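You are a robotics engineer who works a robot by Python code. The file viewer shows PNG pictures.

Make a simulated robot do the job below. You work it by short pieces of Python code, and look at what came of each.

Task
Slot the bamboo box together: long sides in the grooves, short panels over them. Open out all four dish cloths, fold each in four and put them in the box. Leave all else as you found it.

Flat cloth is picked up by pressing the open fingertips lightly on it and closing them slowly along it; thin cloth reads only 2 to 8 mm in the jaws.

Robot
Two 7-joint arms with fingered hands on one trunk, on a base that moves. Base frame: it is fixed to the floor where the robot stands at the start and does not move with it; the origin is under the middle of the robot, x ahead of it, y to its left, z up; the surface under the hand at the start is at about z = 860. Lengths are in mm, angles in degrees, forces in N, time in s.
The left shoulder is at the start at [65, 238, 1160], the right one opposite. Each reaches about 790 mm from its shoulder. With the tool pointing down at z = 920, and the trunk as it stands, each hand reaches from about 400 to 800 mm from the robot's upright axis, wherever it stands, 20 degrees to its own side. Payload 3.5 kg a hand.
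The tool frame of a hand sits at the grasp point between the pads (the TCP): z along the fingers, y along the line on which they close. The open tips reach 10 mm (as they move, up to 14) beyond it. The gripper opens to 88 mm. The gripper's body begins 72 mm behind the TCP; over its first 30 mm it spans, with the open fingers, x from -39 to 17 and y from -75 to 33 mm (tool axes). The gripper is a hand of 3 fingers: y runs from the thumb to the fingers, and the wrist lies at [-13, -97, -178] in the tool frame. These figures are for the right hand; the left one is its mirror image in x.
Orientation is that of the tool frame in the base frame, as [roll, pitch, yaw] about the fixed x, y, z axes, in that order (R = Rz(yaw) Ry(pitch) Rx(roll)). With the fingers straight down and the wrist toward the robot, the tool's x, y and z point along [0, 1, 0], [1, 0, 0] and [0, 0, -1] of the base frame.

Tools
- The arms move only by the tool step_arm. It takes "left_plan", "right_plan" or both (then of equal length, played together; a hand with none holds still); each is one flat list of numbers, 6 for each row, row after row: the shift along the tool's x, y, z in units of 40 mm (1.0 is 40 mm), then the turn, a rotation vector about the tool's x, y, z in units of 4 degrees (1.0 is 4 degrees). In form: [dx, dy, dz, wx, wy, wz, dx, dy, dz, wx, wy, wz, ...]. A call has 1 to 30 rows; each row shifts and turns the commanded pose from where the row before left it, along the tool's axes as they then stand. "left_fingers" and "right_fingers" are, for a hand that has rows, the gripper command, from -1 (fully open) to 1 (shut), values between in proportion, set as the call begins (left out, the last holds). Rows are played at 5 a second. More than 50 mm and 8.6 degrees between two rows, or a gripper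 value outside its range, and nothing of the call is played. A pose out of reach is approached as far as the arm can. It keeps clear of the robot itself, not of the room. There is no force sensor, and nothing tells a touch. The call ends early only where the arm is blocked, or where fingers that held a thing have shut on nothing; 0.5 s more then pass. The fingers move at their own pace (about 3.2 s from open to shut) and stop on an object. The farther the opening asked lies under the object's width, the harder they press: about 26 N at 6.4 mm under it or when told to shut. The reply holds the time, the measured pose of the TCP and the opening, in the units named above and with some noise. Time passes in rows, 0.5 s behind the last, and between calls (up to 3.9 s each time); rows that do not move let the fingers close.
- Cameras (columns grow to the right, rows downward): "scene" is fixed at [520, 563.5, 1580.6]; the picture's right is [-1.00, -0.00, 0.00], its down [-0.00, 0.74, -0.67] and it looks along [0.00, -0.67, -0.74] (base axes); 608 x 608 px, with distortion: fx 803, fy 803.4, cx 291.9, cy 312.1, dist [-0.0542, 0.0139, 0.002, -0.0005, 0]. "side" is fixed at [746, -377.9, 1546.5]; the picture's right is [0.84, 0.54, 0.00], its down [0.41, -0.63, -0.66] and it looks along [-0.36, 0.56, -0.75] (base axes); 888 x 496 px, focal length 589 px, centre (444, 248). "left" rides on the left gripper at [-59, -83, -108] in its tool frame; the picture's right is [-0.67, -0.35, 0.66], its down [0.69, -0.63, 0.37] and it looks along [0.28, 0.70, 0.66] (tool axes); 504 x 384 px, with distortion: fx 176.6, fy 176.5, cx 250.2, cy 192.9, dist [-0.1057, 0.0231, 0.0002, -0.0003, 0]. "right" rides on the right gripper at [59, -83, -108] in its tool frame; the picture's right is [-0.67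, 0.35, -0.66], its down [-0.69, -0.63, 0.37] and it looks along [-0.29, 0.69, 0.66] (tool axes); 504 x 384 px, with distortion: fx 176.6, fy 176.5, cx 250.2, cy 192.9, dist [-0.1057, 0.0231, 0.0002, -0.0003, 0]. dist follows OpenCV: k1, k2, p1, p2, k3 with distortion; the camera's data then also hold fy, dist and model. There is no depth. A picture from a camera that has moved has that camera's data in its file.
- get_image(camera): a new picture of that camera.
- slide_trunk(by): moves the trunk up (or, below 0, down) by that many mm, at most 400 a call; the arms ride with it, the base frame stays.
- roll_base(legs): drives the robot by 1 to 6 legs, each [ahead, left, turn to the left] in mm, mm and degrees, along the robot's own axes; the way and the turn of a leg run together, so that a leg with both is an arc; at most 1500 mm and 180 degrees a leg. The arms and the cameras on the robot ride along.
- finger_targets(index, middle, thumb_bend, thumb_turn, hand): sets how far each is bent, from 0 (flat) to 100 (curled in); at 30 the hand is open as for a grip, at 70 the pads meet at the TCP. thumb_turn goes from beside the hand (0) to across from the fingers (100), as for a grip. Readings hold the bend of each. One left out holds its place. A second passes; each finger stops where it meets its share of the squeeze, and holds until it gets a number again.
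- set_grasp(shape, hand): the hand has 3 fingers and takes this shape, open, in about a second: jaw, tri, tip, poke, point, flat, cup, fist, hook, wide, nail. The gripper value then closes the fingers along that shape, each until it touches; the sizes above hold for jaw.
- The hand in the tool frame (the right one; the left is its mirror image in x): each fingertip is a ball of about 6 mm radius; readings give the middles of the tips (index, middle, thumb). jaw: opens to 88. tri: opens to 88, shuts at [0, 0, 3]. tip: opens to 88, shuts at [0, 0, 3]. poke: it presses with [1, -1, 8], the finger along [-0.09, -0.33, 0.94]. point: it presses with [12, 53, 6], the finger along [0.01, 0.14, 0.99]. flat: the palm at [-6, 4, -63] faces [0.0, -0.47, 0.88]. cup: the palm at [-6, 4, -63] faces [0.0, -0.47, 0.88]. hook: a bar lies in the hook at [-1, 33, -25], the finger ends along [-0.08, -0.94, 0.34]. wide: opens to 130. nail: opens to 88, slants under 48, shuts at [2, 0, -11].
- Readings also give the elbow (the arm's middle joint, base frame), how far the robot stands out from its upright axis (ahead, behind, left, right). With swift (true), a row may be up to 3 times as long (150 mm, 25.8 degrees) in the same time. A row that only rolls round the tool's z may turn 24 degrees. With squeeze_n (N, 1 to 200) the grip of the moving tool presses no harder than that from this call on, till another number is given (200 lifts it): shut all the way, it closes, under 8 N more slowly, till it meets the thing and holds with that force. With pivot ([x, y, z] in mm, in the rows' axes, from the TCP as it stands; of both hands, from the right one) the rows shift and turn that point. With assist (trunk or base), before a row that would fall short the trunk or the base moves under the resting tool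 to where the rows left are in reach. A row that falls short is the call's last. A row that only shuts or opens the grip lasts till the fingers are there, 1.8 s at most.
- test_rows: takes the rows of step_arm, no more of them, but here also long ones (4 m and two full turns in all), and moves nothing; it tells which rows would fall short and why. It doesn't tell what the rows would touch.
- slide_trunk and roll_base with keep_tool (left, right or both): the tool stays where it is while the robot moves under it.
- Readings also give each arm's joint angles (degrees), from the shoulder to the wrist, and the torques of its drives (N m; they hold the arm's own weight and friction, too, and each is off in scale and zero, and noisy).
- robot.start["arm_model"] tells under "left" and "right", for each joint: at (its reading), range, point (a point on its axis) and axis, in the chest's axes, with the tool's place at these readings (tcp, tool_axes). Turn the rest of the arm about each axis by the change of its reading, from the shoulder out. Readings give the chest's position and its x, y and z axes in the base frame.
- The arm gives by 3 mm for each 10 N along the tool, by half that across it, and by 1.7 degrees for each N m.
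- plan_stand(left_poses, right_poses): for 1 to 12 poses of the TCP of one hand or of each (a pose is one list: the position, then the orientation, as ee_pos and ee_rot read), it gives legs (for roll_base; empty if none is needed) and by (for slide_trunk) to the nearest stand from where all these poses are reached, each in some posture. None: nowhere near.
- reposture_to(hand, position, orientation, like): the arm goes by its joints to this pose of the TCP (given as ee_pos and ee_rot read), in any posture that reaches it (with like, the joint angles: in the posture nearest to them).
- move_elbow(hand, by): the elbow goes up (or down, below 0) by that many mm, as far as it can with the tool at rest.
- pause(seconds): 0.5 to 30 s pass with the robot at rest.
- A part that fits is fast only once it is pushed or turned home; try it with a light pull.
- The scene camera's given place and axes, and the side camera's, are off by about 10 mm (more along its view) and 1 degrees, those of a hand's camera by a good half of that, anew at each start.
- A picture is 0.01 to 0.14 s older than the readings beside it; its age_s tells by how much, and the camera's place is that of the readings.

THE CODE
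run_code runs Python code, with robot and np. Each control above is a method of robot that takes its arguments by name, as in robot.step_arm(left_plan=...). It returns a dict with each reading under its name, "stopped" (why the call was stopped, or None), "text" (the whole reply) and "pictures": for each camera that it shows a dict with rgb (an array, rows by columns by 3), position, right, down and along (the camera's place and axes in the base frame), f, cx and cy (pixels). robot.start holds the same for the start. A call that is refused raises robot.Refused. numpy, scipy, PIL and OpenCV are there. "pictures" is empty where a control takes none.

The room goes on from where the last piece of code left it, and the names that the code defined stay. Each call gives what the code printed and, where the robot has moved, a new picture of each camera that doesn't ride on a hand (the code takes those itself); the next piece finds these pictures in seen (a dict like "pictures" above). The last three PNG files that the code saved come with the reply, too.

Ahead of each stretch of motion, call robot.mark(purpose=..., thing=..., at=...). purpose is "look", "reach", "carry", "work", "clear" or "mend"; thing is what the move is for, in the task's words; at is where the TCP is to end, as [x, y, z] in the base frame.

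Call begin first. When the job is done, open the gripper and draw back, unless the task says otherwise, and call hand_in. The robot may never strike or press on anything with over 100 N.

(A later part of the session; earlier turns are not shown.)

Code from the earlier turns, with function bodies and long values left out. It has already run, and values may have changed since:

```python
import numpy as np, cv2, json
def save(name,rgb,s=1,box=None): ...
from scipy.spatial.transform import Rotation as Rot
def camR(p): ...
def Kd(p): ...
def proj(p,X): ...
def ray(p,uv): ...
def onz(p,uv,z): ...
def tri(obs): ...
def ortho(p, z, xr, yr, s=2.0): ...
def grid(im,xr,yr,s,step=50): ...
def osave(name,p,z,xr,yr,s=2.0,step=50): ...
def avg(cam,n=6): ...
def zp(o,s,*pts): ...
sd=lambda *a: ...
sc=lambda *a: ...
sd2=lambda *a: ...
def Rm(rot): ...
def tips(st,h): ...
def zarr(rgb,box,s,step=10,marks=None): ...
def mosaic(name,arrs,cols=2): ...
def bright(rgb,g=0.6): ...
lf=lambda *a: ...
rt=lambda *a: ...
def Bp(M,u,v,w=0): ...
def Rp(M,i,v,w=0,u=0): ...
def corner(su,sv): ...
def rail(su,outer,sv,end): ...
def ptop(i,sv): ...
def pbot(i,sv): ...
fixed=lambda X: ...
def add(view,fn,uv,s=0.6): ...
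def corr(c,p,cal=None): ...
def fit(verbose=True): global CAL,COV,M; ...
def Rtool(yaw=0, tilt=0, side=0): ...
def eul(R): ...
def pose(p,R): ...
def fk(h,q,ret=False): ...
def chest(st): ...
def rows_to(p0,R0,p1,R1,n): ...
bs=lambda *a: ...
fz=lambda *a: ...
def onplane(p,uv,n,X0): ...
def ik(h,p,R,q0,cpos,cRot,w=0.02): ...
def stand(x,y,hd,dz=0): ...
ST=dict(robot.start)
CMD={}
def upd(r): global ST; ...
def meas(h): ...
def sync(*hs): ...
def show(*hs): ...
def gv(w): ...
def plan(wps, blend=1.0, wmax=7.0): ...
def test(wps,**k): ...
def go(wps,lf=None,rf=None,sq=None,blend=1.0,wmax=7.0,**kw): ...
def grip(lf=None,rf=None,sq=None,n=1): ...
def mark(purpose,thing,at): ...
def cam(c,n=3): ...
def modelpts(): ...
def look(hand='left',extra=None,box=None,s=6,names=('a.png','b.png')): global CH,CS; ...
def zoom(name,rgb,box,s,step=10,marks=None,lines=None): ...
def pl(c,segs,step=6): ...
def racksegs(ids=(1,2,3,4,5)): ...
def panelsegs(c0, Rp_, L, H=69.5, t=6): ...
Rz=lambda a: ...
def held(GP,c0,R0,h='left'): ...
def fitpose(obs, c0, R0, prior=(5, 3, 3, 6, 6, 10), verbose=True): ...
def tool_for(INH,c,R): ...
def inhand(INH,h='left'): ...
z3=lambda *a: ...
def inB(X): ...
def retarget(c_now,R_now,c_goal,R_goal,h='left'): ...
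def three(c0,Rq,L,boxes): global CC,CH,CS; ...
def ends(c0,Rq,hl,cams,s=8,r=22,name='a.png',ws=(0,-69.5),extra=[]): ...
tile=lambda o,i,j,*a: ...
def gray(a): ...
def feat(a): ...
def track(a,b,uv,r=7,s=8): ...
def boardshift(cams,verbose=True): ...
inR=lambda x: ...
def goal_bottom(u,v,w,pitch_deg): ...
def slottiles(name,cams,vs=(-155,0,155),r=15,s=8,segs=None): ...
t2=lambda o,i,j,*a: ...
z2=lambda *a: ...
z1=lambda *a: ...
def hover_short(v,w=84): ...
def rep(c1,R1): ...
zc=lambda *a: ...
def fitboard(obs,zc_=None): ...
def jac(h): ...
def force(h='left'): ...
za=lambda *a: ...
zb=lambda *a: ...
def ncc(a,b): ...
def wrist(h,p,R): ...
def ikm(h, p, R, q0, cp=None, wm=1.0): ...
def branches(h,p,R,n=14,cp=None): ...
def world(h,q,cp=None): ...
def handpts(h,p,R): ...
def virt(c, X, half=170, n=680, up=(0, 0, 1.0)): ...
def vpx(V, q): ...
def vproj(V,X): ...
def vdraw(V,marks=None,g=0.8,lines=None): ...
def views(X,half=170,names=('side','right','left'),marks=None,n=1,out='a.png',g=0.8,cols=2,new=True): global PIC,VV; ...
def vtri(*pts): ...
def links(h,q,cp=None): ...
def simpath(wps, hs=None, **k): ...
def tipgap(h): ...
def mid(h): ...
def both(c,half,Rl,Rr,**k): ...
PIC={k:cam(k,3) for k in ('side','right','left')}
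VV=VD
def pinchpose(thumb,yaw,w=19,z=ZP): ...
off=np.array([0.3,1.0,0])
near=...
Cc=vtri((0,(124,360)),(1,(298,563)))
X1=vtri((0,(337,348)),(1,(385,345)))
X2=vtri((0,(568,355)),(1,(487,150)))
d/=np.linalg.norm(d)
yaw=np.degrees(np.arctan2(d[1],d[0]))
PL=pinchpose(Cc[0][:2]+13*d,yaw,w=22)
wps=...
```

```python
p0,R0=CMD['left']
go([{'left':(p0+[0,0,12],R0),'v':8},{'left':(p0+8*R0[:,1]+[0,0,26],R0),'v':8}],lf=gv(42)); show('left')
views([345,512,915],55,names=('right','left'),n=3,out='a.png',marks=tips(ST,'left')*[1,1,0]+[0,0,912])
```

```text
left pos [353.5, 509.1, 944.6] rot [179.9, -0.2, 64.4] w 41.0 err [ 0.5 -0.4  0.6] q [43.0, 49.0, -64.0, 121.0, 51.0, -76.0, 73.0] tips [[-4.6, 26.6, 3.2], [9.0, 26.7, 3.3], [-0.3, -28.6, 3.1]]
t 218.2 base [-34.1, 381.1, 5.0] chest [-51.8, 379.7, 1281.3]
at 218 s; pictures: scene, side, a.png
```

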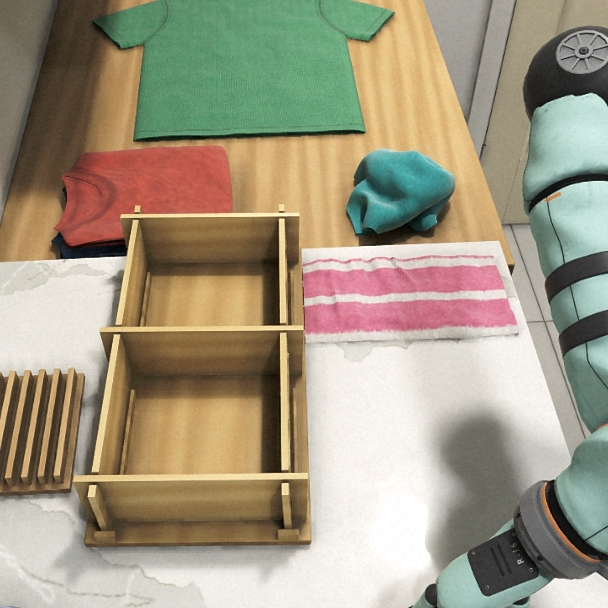

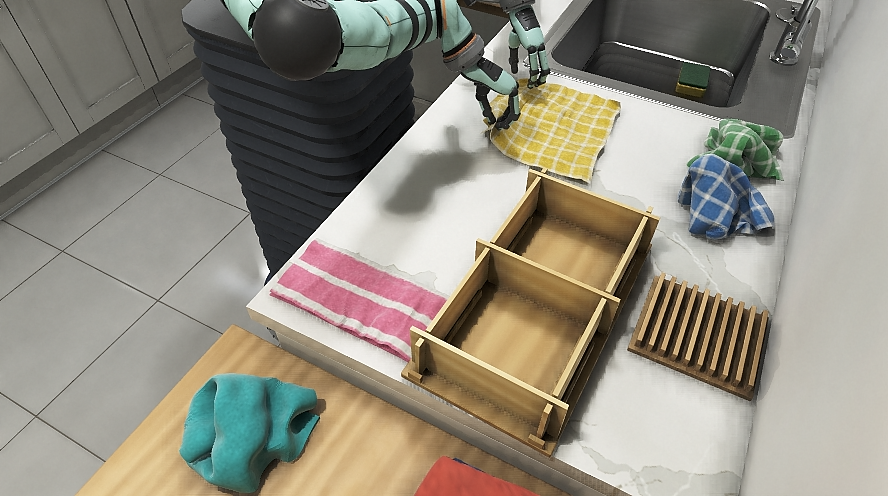

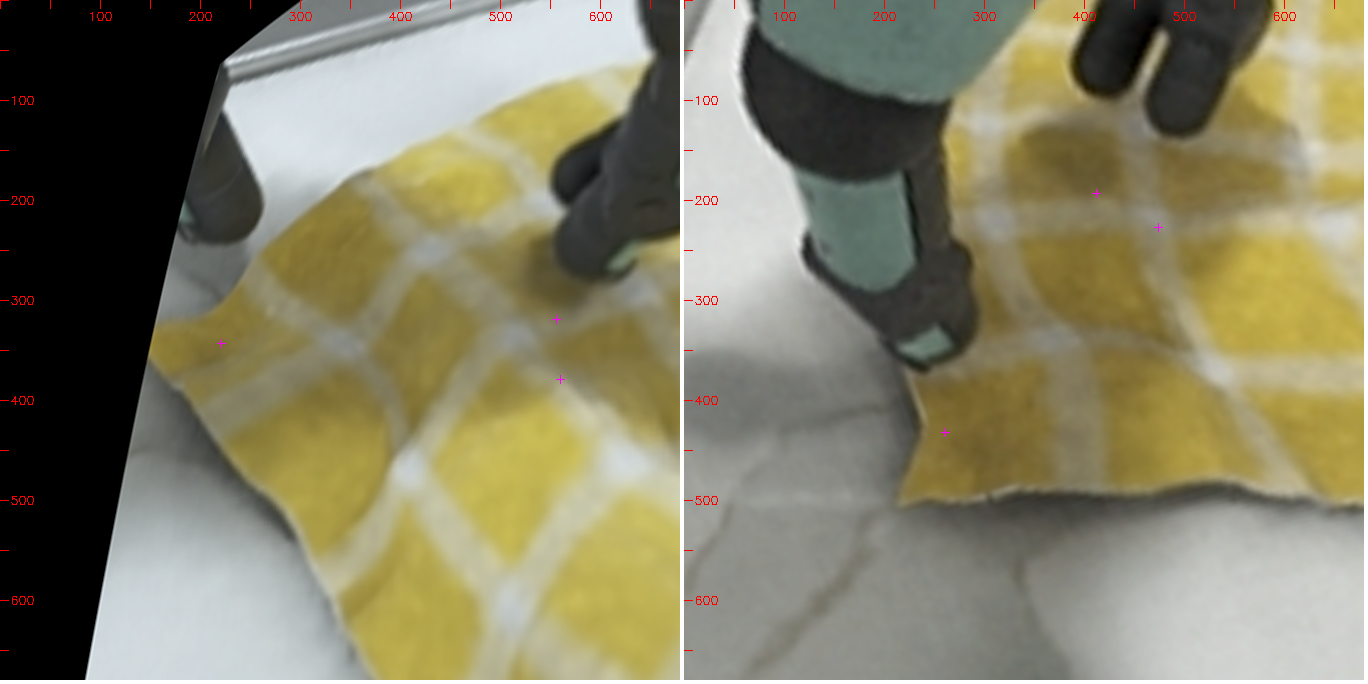

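```python
Cc=vtri((0,(140,345)),(1,(216,506))); X1=vtri((0,(338,343)),(1,(378,340))); X2=vtri((0,(515,333)),(1,(470,222)))
print(Cc,X1,X2)
d=X2[0][:2]-Cc[0][:2]; d/=np.linalg.norm(d); yaw=np.degrees(np.arctan2(d[1],d[0])); print(yaw)
PL=pinchpose(Cc[0][:2]+13*d,yaw,w=42,z=919); print(PL[0])
wps=[{'left':(PL[0]+off+[0,0,8],PL[1]),'v':12},{'left':(PL[0]+off,PL[1]),'v':6}]
if test(wps):
    go(wps); show('left'); a0,b0=near(out='b.png')
    grip(lf=1,sq=4,n=1); print(tipgap('left'),ST['time_s'])
    if tipgap('left')>16: grip(lf=1,sq=4,n=6); print(tipgap('left'),ST['time_s'])
    show('left'); views(PL[0],45,names=('right','left'),n=3,g=0.6)
```

```text
(array([314.5, 524.9, 912.5]), [[-1.0, 0.4], [-0.7, -0.1]]) (array([341.9, 505.5, 921.8]), [[-0.2, 0.2], [-0.3, -0.0]]) (array([366.3, 494.6, 924.6]), [[-0.5, 0.6], [-0.6, -0.1]])
-30.325161827119622
[349.45854298 504.45127698 919.        ]
4 rows: every row is in reach
left pos [350.3, 504.4, 920.9] rot [180.0, -0.1, 59.8] w 41.3 err [ 0.5 -1.1  1.9] q [43.0, 48.0, -67.0, 118.0, 48.0, -69.0, 67.0] tips [[-4.6, 26.6, 3.2], [9.0, 26.7, 3.3], [-0.3, -28.6, 3.1]]
t 219.3 base [-34.1, 381.1, 5.0] chest [-52.0, 379.6, 1280.6]
8.2 221.5
left pos [350.4, 504.0, 922.2] rot [180.0, 0.0, 59.8] w 0.0 err [ 0.6 -1.5  3.2] q [43.0, 48.0, -67.0, 118.0, 48.0, -69.0, 67.0] tips [[-6.2, 3.6, 3.8], [9.0, -0.5, 4.7], [-0.3, -6.7, 3.7]]
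t 221.5 base [-34.1, 381.1, 5.0] chest [-52.6, 379.5, 1280.5]
at 222 s; pictures: scene, side, b.png, a.png
```

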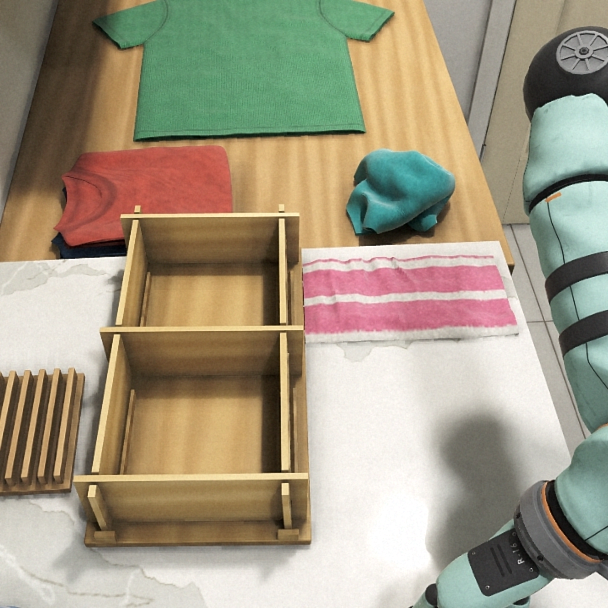

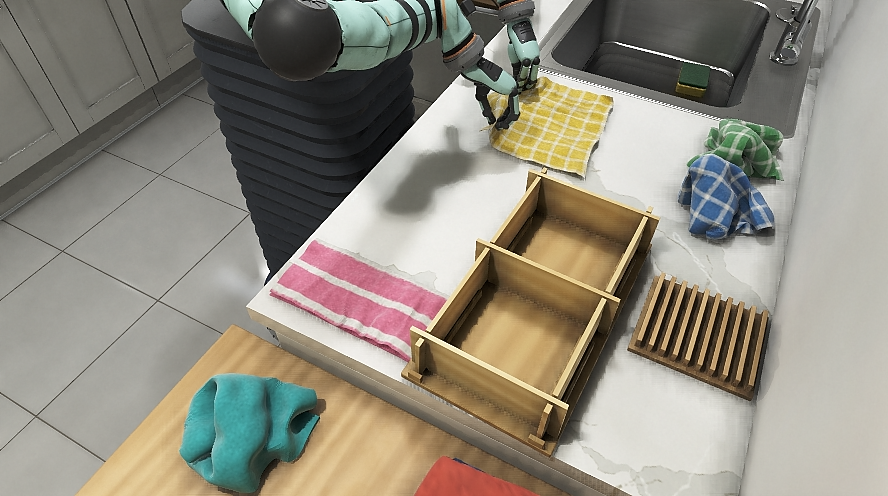

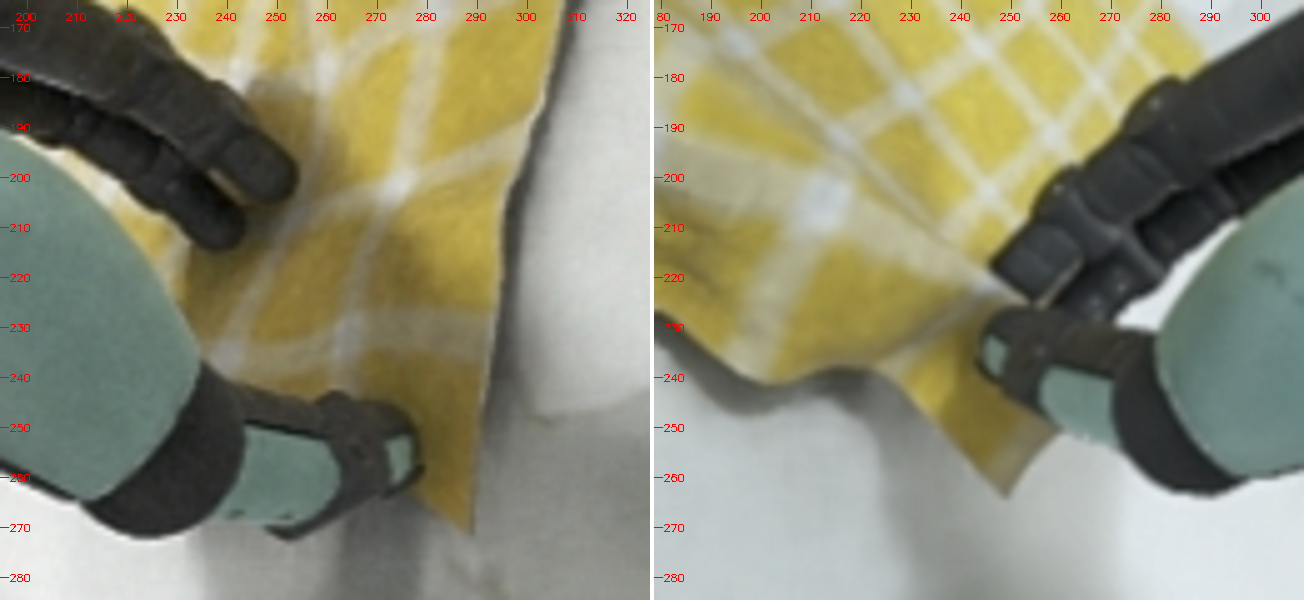

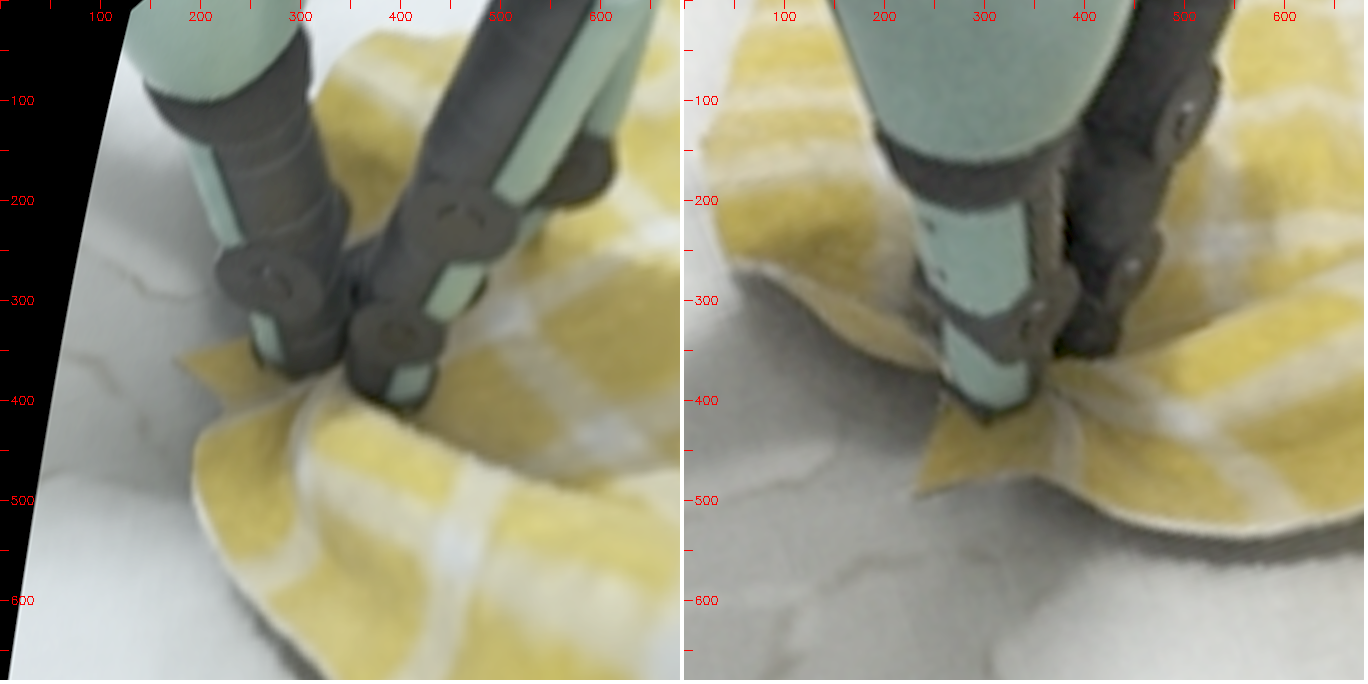

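```python
p0,R0=CMD['left']
go([{'left':(p0+[0,0,10],R0),'v':5},{'left':(p0+[5,8,30],R0),'v':12}],lf=1,sq=7); show('left'); print(tipgap('left'),tipgap('right'))
views(p0+[5,0,20],60,names=('right','left'),n=3,g=0.6)
```

```text
left pos [355.6, 512.6, 950.2] rot [180.0, 0.0, 59.9] w 0.0 err [ 0.8 -0.9  1.2] q [46.0, 51.0, -65.0, 121.0, 53.0, -71.0, 67.0] tips [[-6.5, 4.9, 3.2], [8.9, -2.9, 3.6], [-0.3, -6.9, 3.6]]
t 223.3 base [-34.1, 381.1, 5.0] chest [-51.6, 379.7, 1280.5]
7.9 12.2
at 223 s; pictures: scene, side, a.png
```

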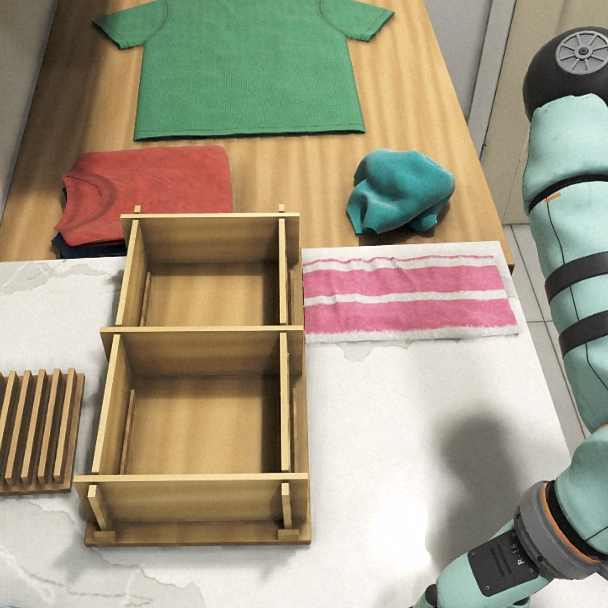

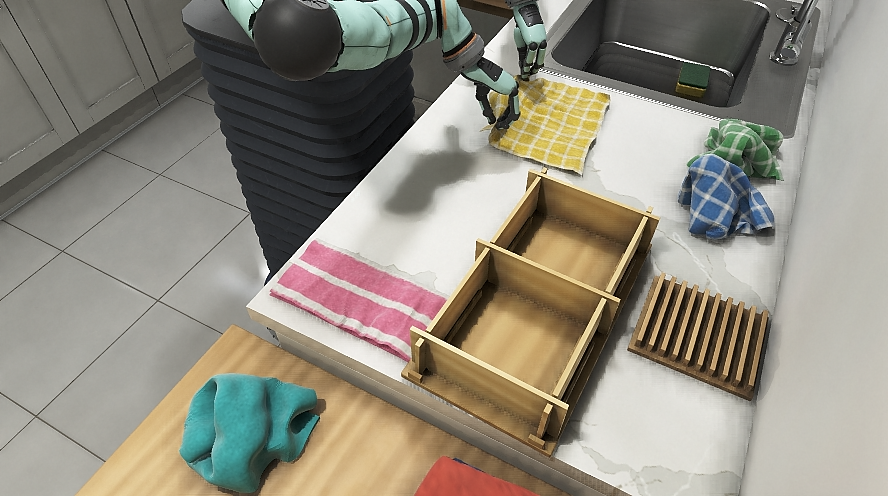

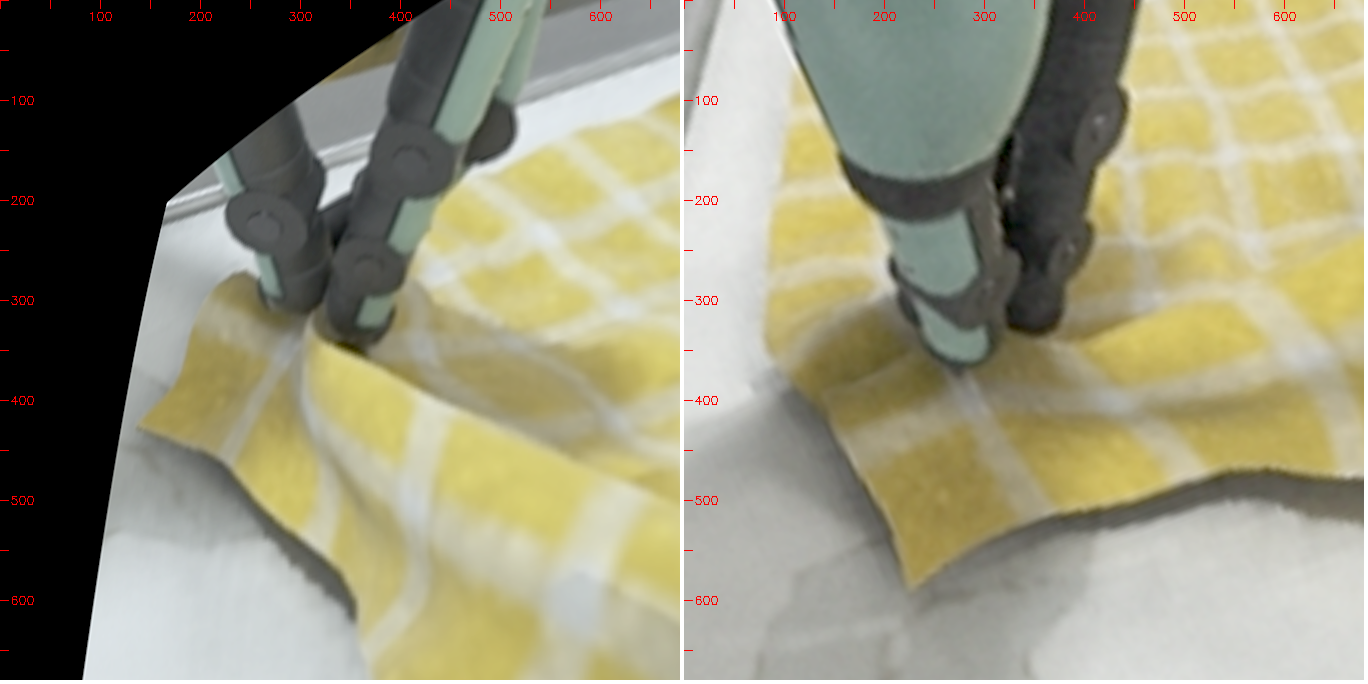

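```python
views([530,455,912],150,n=3,out='a.png')
osave('b.png',PIC['side'],913,(300,600),(300,620),2.5,20)
```

```text
at 223 s; pictures: a.png, b.png
```

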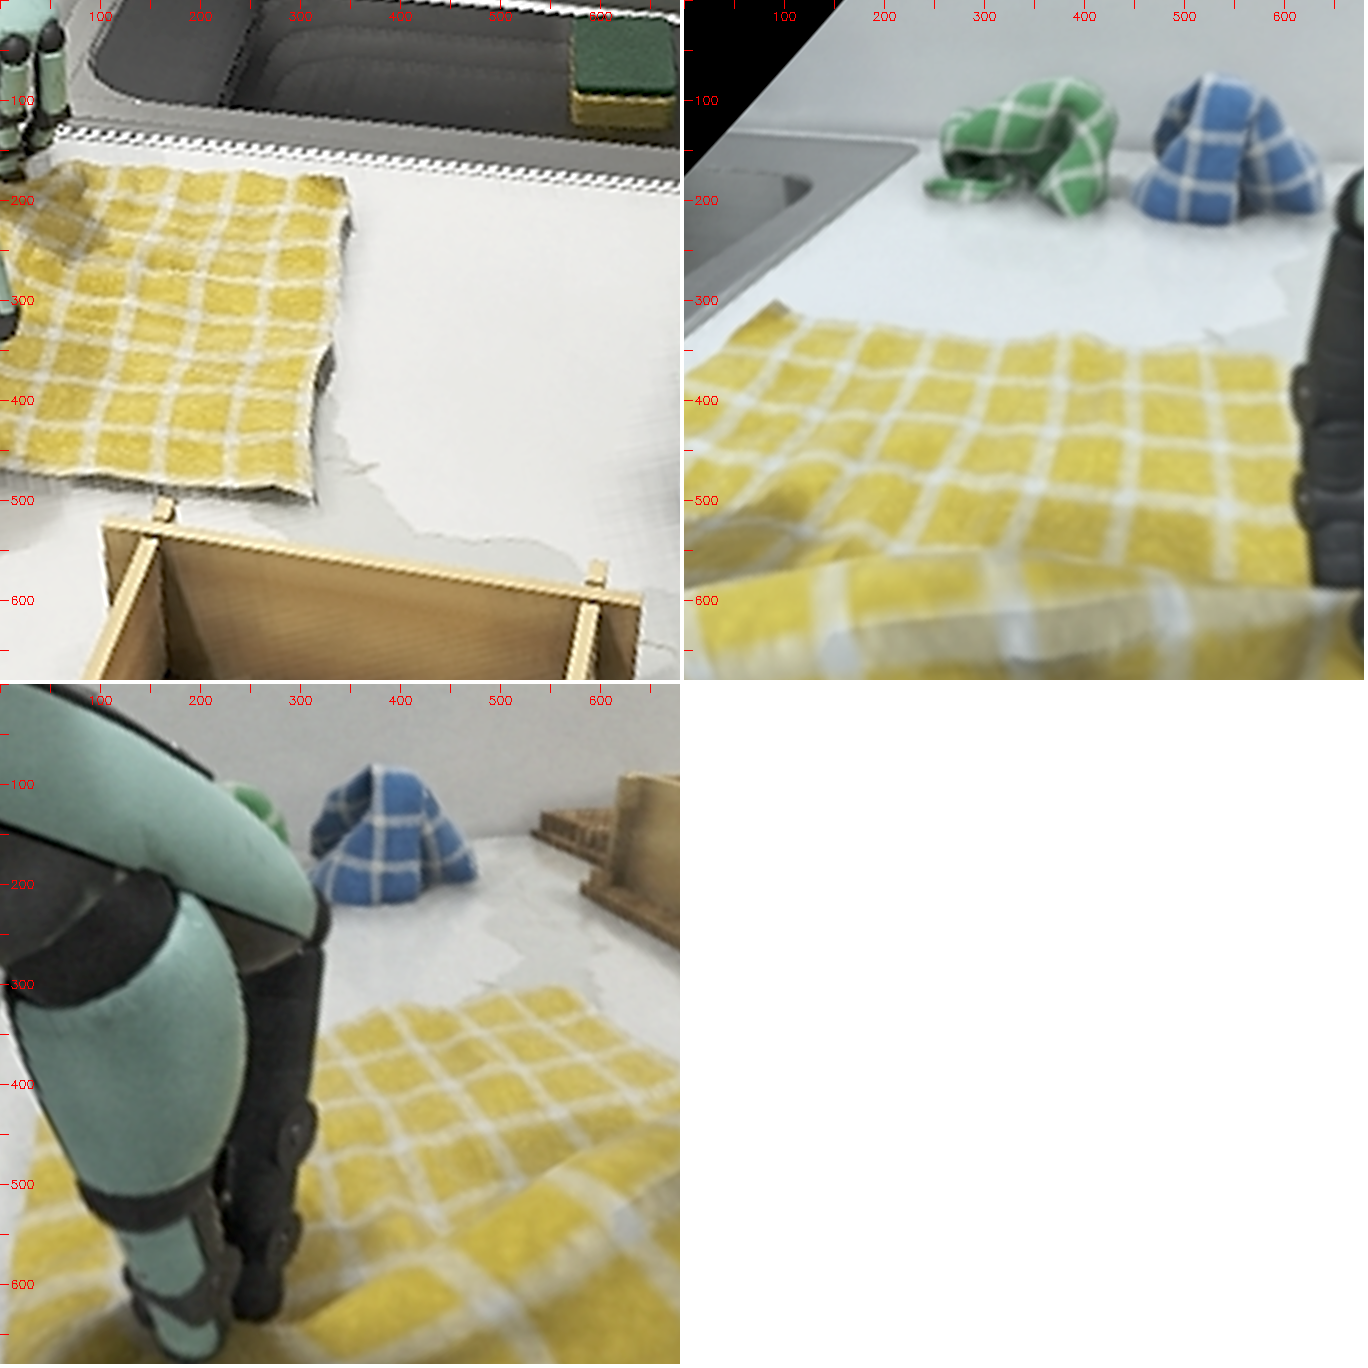

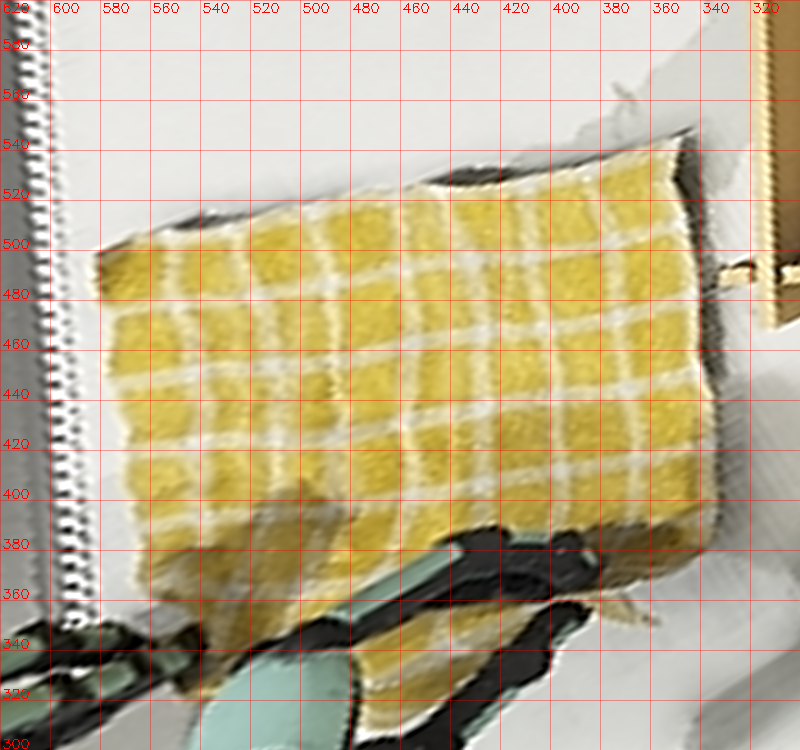

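```python
def arc(h,p1,R1,prof):
    p0,R0=CMD[h]; sl=Slerp([0,1],Rot.from_matrix([R0,R1]))
    return [(np.r_[p0[:2]+(np.array(p1[:2])-p0[:2])*t,z],sl(t).as_matrix()) for t,z in prof]
from scipy.spatial.transform import Slerp
aL=arc('left',(473,534),Rtool(0),[(0.2,976),(0.5,976),(0.84,944),(1,926.5)])
aR=arc('right',(516,363.5),Rtool(9),[(0.2,982),(0.5,982),(0.84,946),(1,926.5)])
wps=[{'left':l,'right':r,'v':v} for l,r,v in zip(aL,aR,(18,20,20,12))]
if test(wps):
    mark('work','yellow dish cloth',aR[-1][0])
    go(wps); show(); print(tipgap('left'),tipgap('right'))
    views([470,450,920],160,n=2)
```

```text
11 rows: every row is in reach
left pos [473.9, 533.3, 927.4] rot [179.9, 0.1, 89.8] w 0.0 err [ 0.9 -0.7  0.9] q [50.0, 38.0, -62.0, 95.0, 50.0, -80.0, 87.0] tips [[-6.5, 4.9, 3.2], [8.9, -2.9, 3.6], [0.7, -5.3, 3.8]]
right pos [516.1, 363.3, 926.1] rot [179.8, -0.1, 99.1] w 10.1 err [ 0.1 -0.2 -0.4] q [71.0, 34.0, -87.0, 84.0, 56.0, -68.0, 100.0] tips [[4.6, 6.4, 1.9], [-8.8, 9.3, 2.4], [1.0, -5.1, 0.1]]
t 226.2 base [-34.1, 381.1, 5.0] chest [-51.2, 379.7, 1280.8]
6.3 12.9
at 226 s; pictures: scene, side, a.png
```

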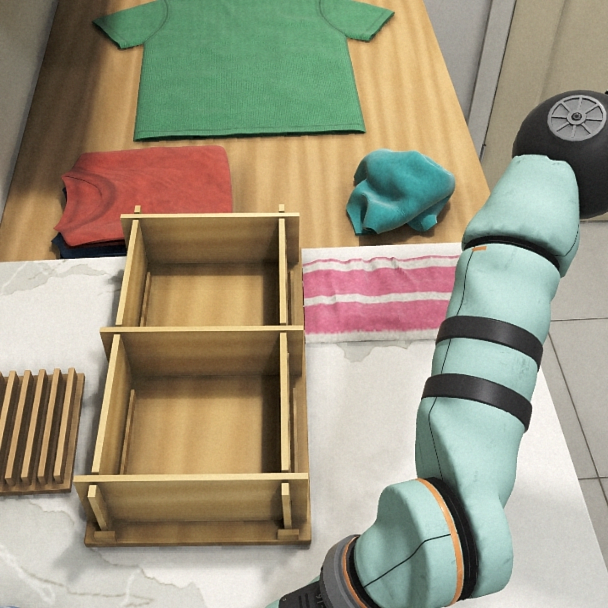

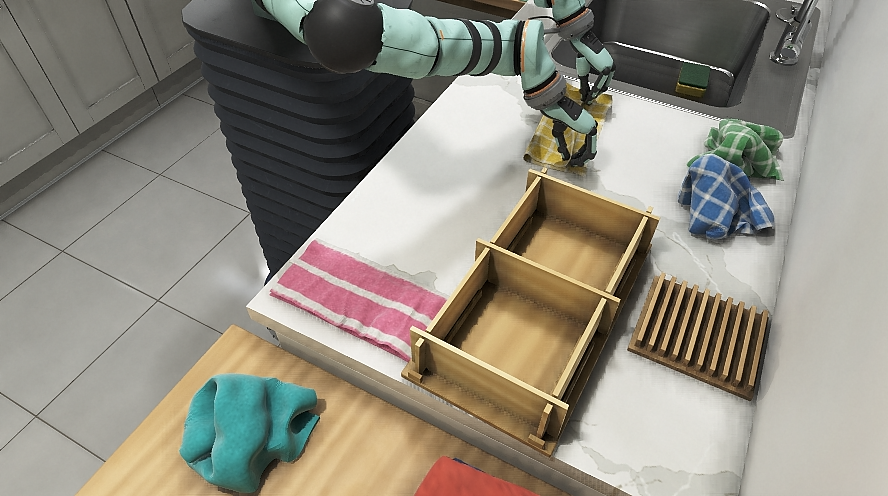

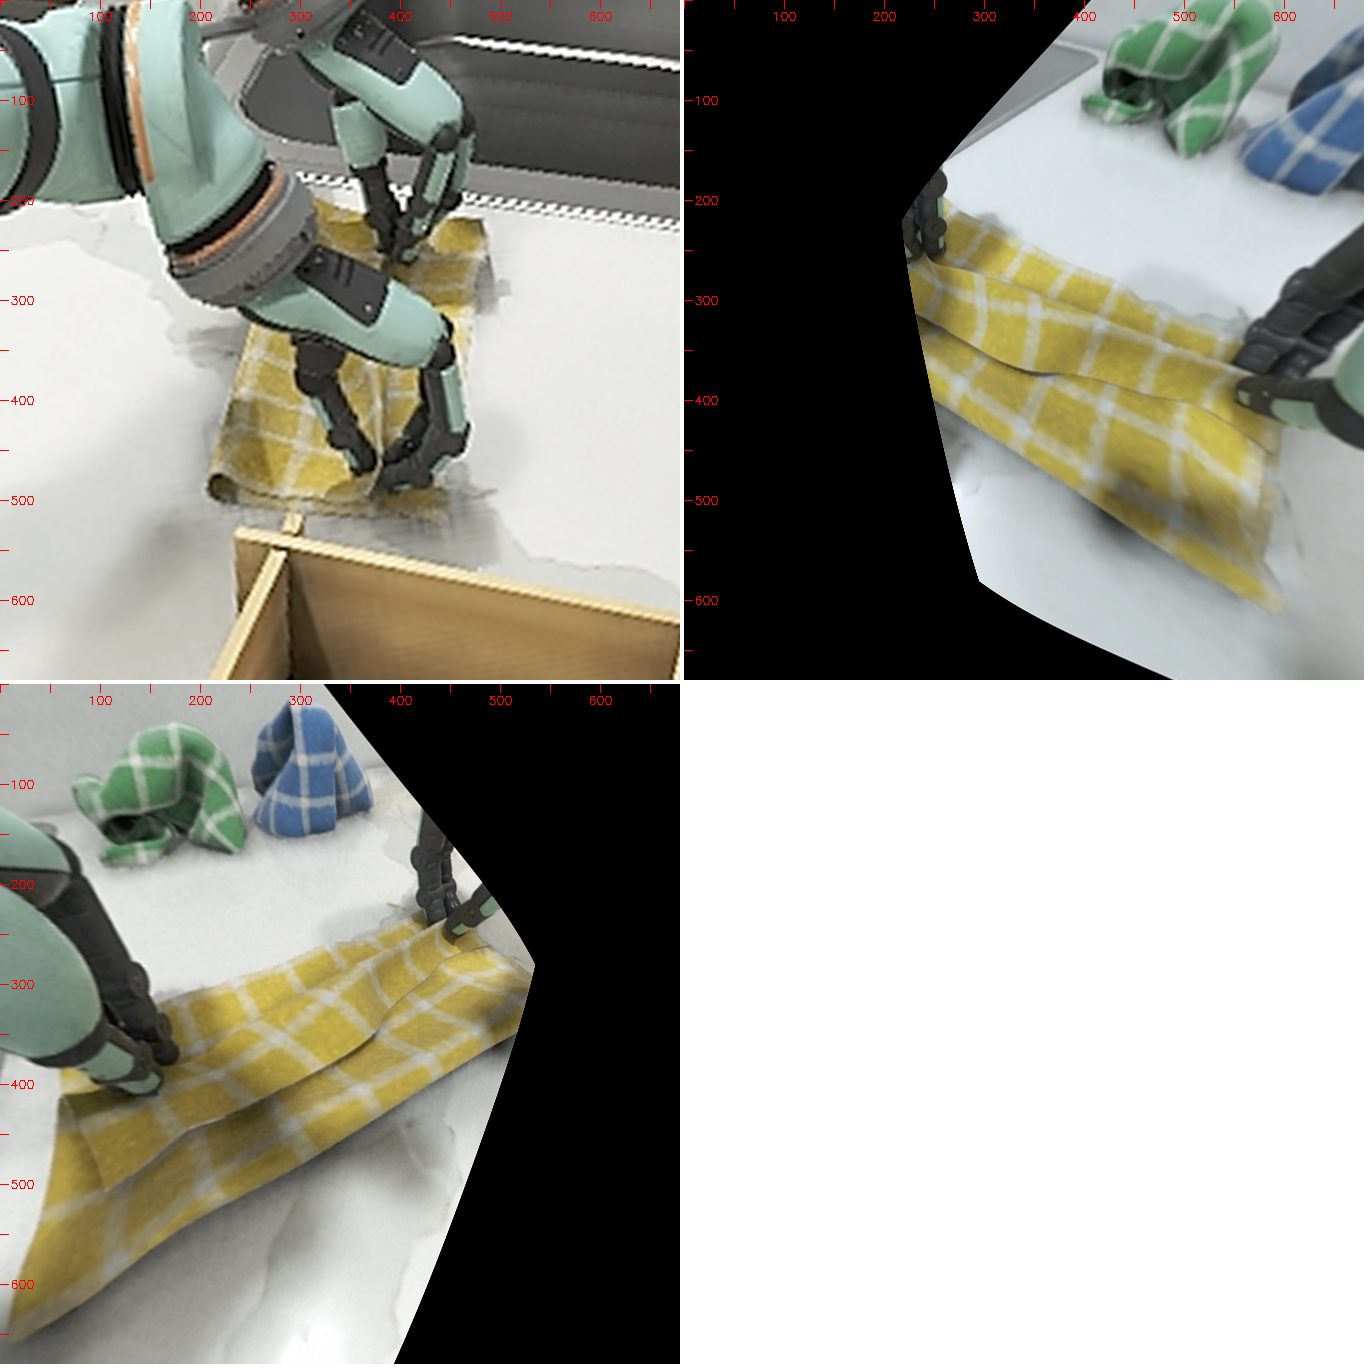

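```python
pl0,Rl=CMD['left']; pr0,Rr=CMD['right']
u=np.array([0.983,0.186,0]); v=np.array([-0.186,0.983,0])
wps=[{'left':(pl0+4*u+[0,0,3],Rl),'right':(pr0+4*u+[0,0,3],Rr),'hold':2},
     {'left':(pl0+14*u+[0,0,18],Rl),'right':(pr0+14*u+[0,0,18],Rr),'v':10},
     {'left':(pl0+16*u+[0,0,48],Rl),'right':(pr0+16*u+[0,0,48],Rr),'v':20}]
mark('clear','yellow dish cloth',wps[-1]['right'][0])
go(wps,lf=gv(26),rf=gv(26)); show()
views([470,450,920],160,n=2)
```

```text
left pos [489.4, 536.6, 975.2] rot [179.9, 0.0, 89.7] w 25.9 err [ 0.7 -0.4  0.7] q [55.0, 39.0, -59.0, 96.0, 58.0, -85.0, 86.0] tips [[-5.2, 18.7, 3.0], [10.3, 19.2, 3.3], [0.1, -18.8, 2.0]]
right pos [532.4, 365.8, 974.0] rot [179.8, 0.0, 99.1] w 23.7 err [ 0.7 -0.7 -0.5] q [75.0, 36.0, -84.0, 85.0, 63.0, -70.0, 97.0] tips [[5.5, 18.8, 4.3], [-8.7, 19.2, 3.0], [0.4, -20.3, 3.0]]
t 228.1 base [-34.1, 381.1, 5.0] chest [-50.8, 379.7, 1280.8]
at 228 s; pictures: scene, side, a.png
```

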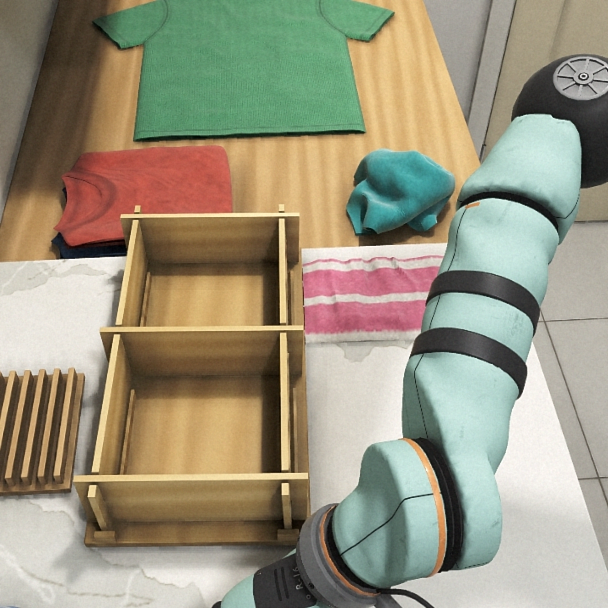

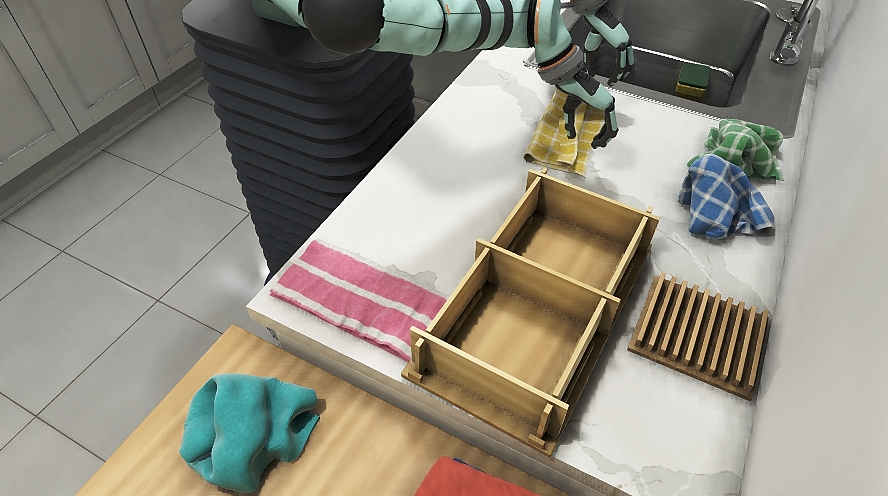

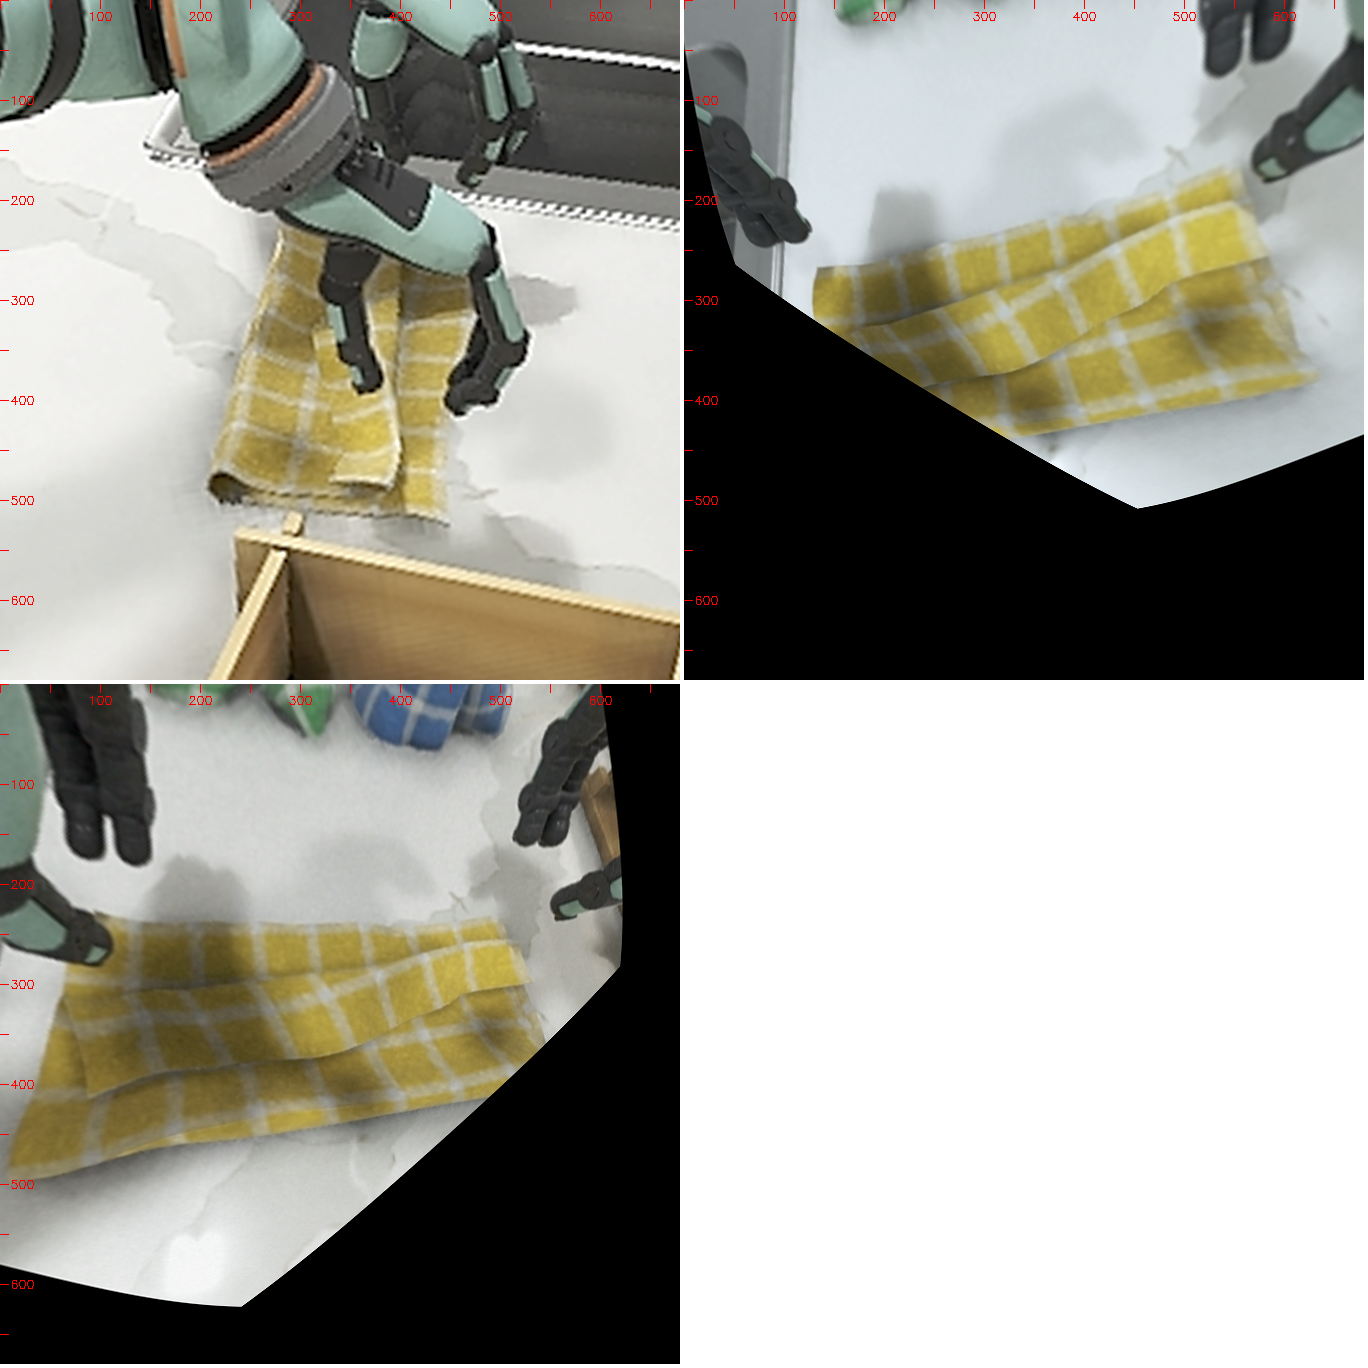

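```python
views([462,405,920],75,n=3,out='a.png',names=('right','left')); VA=VV
views([445,500,920],75,new=False,out='b.png',names=('right','left')); VB=VV
mosaic('c.png',[grid(ortho(PIC[k],920,(360,570),(320,600),2.5),(360,570),(320,600),2.5,20) for k in ('left','right')])
```

```text
at 228 s; pictures: a.png, b.png, c.png
```

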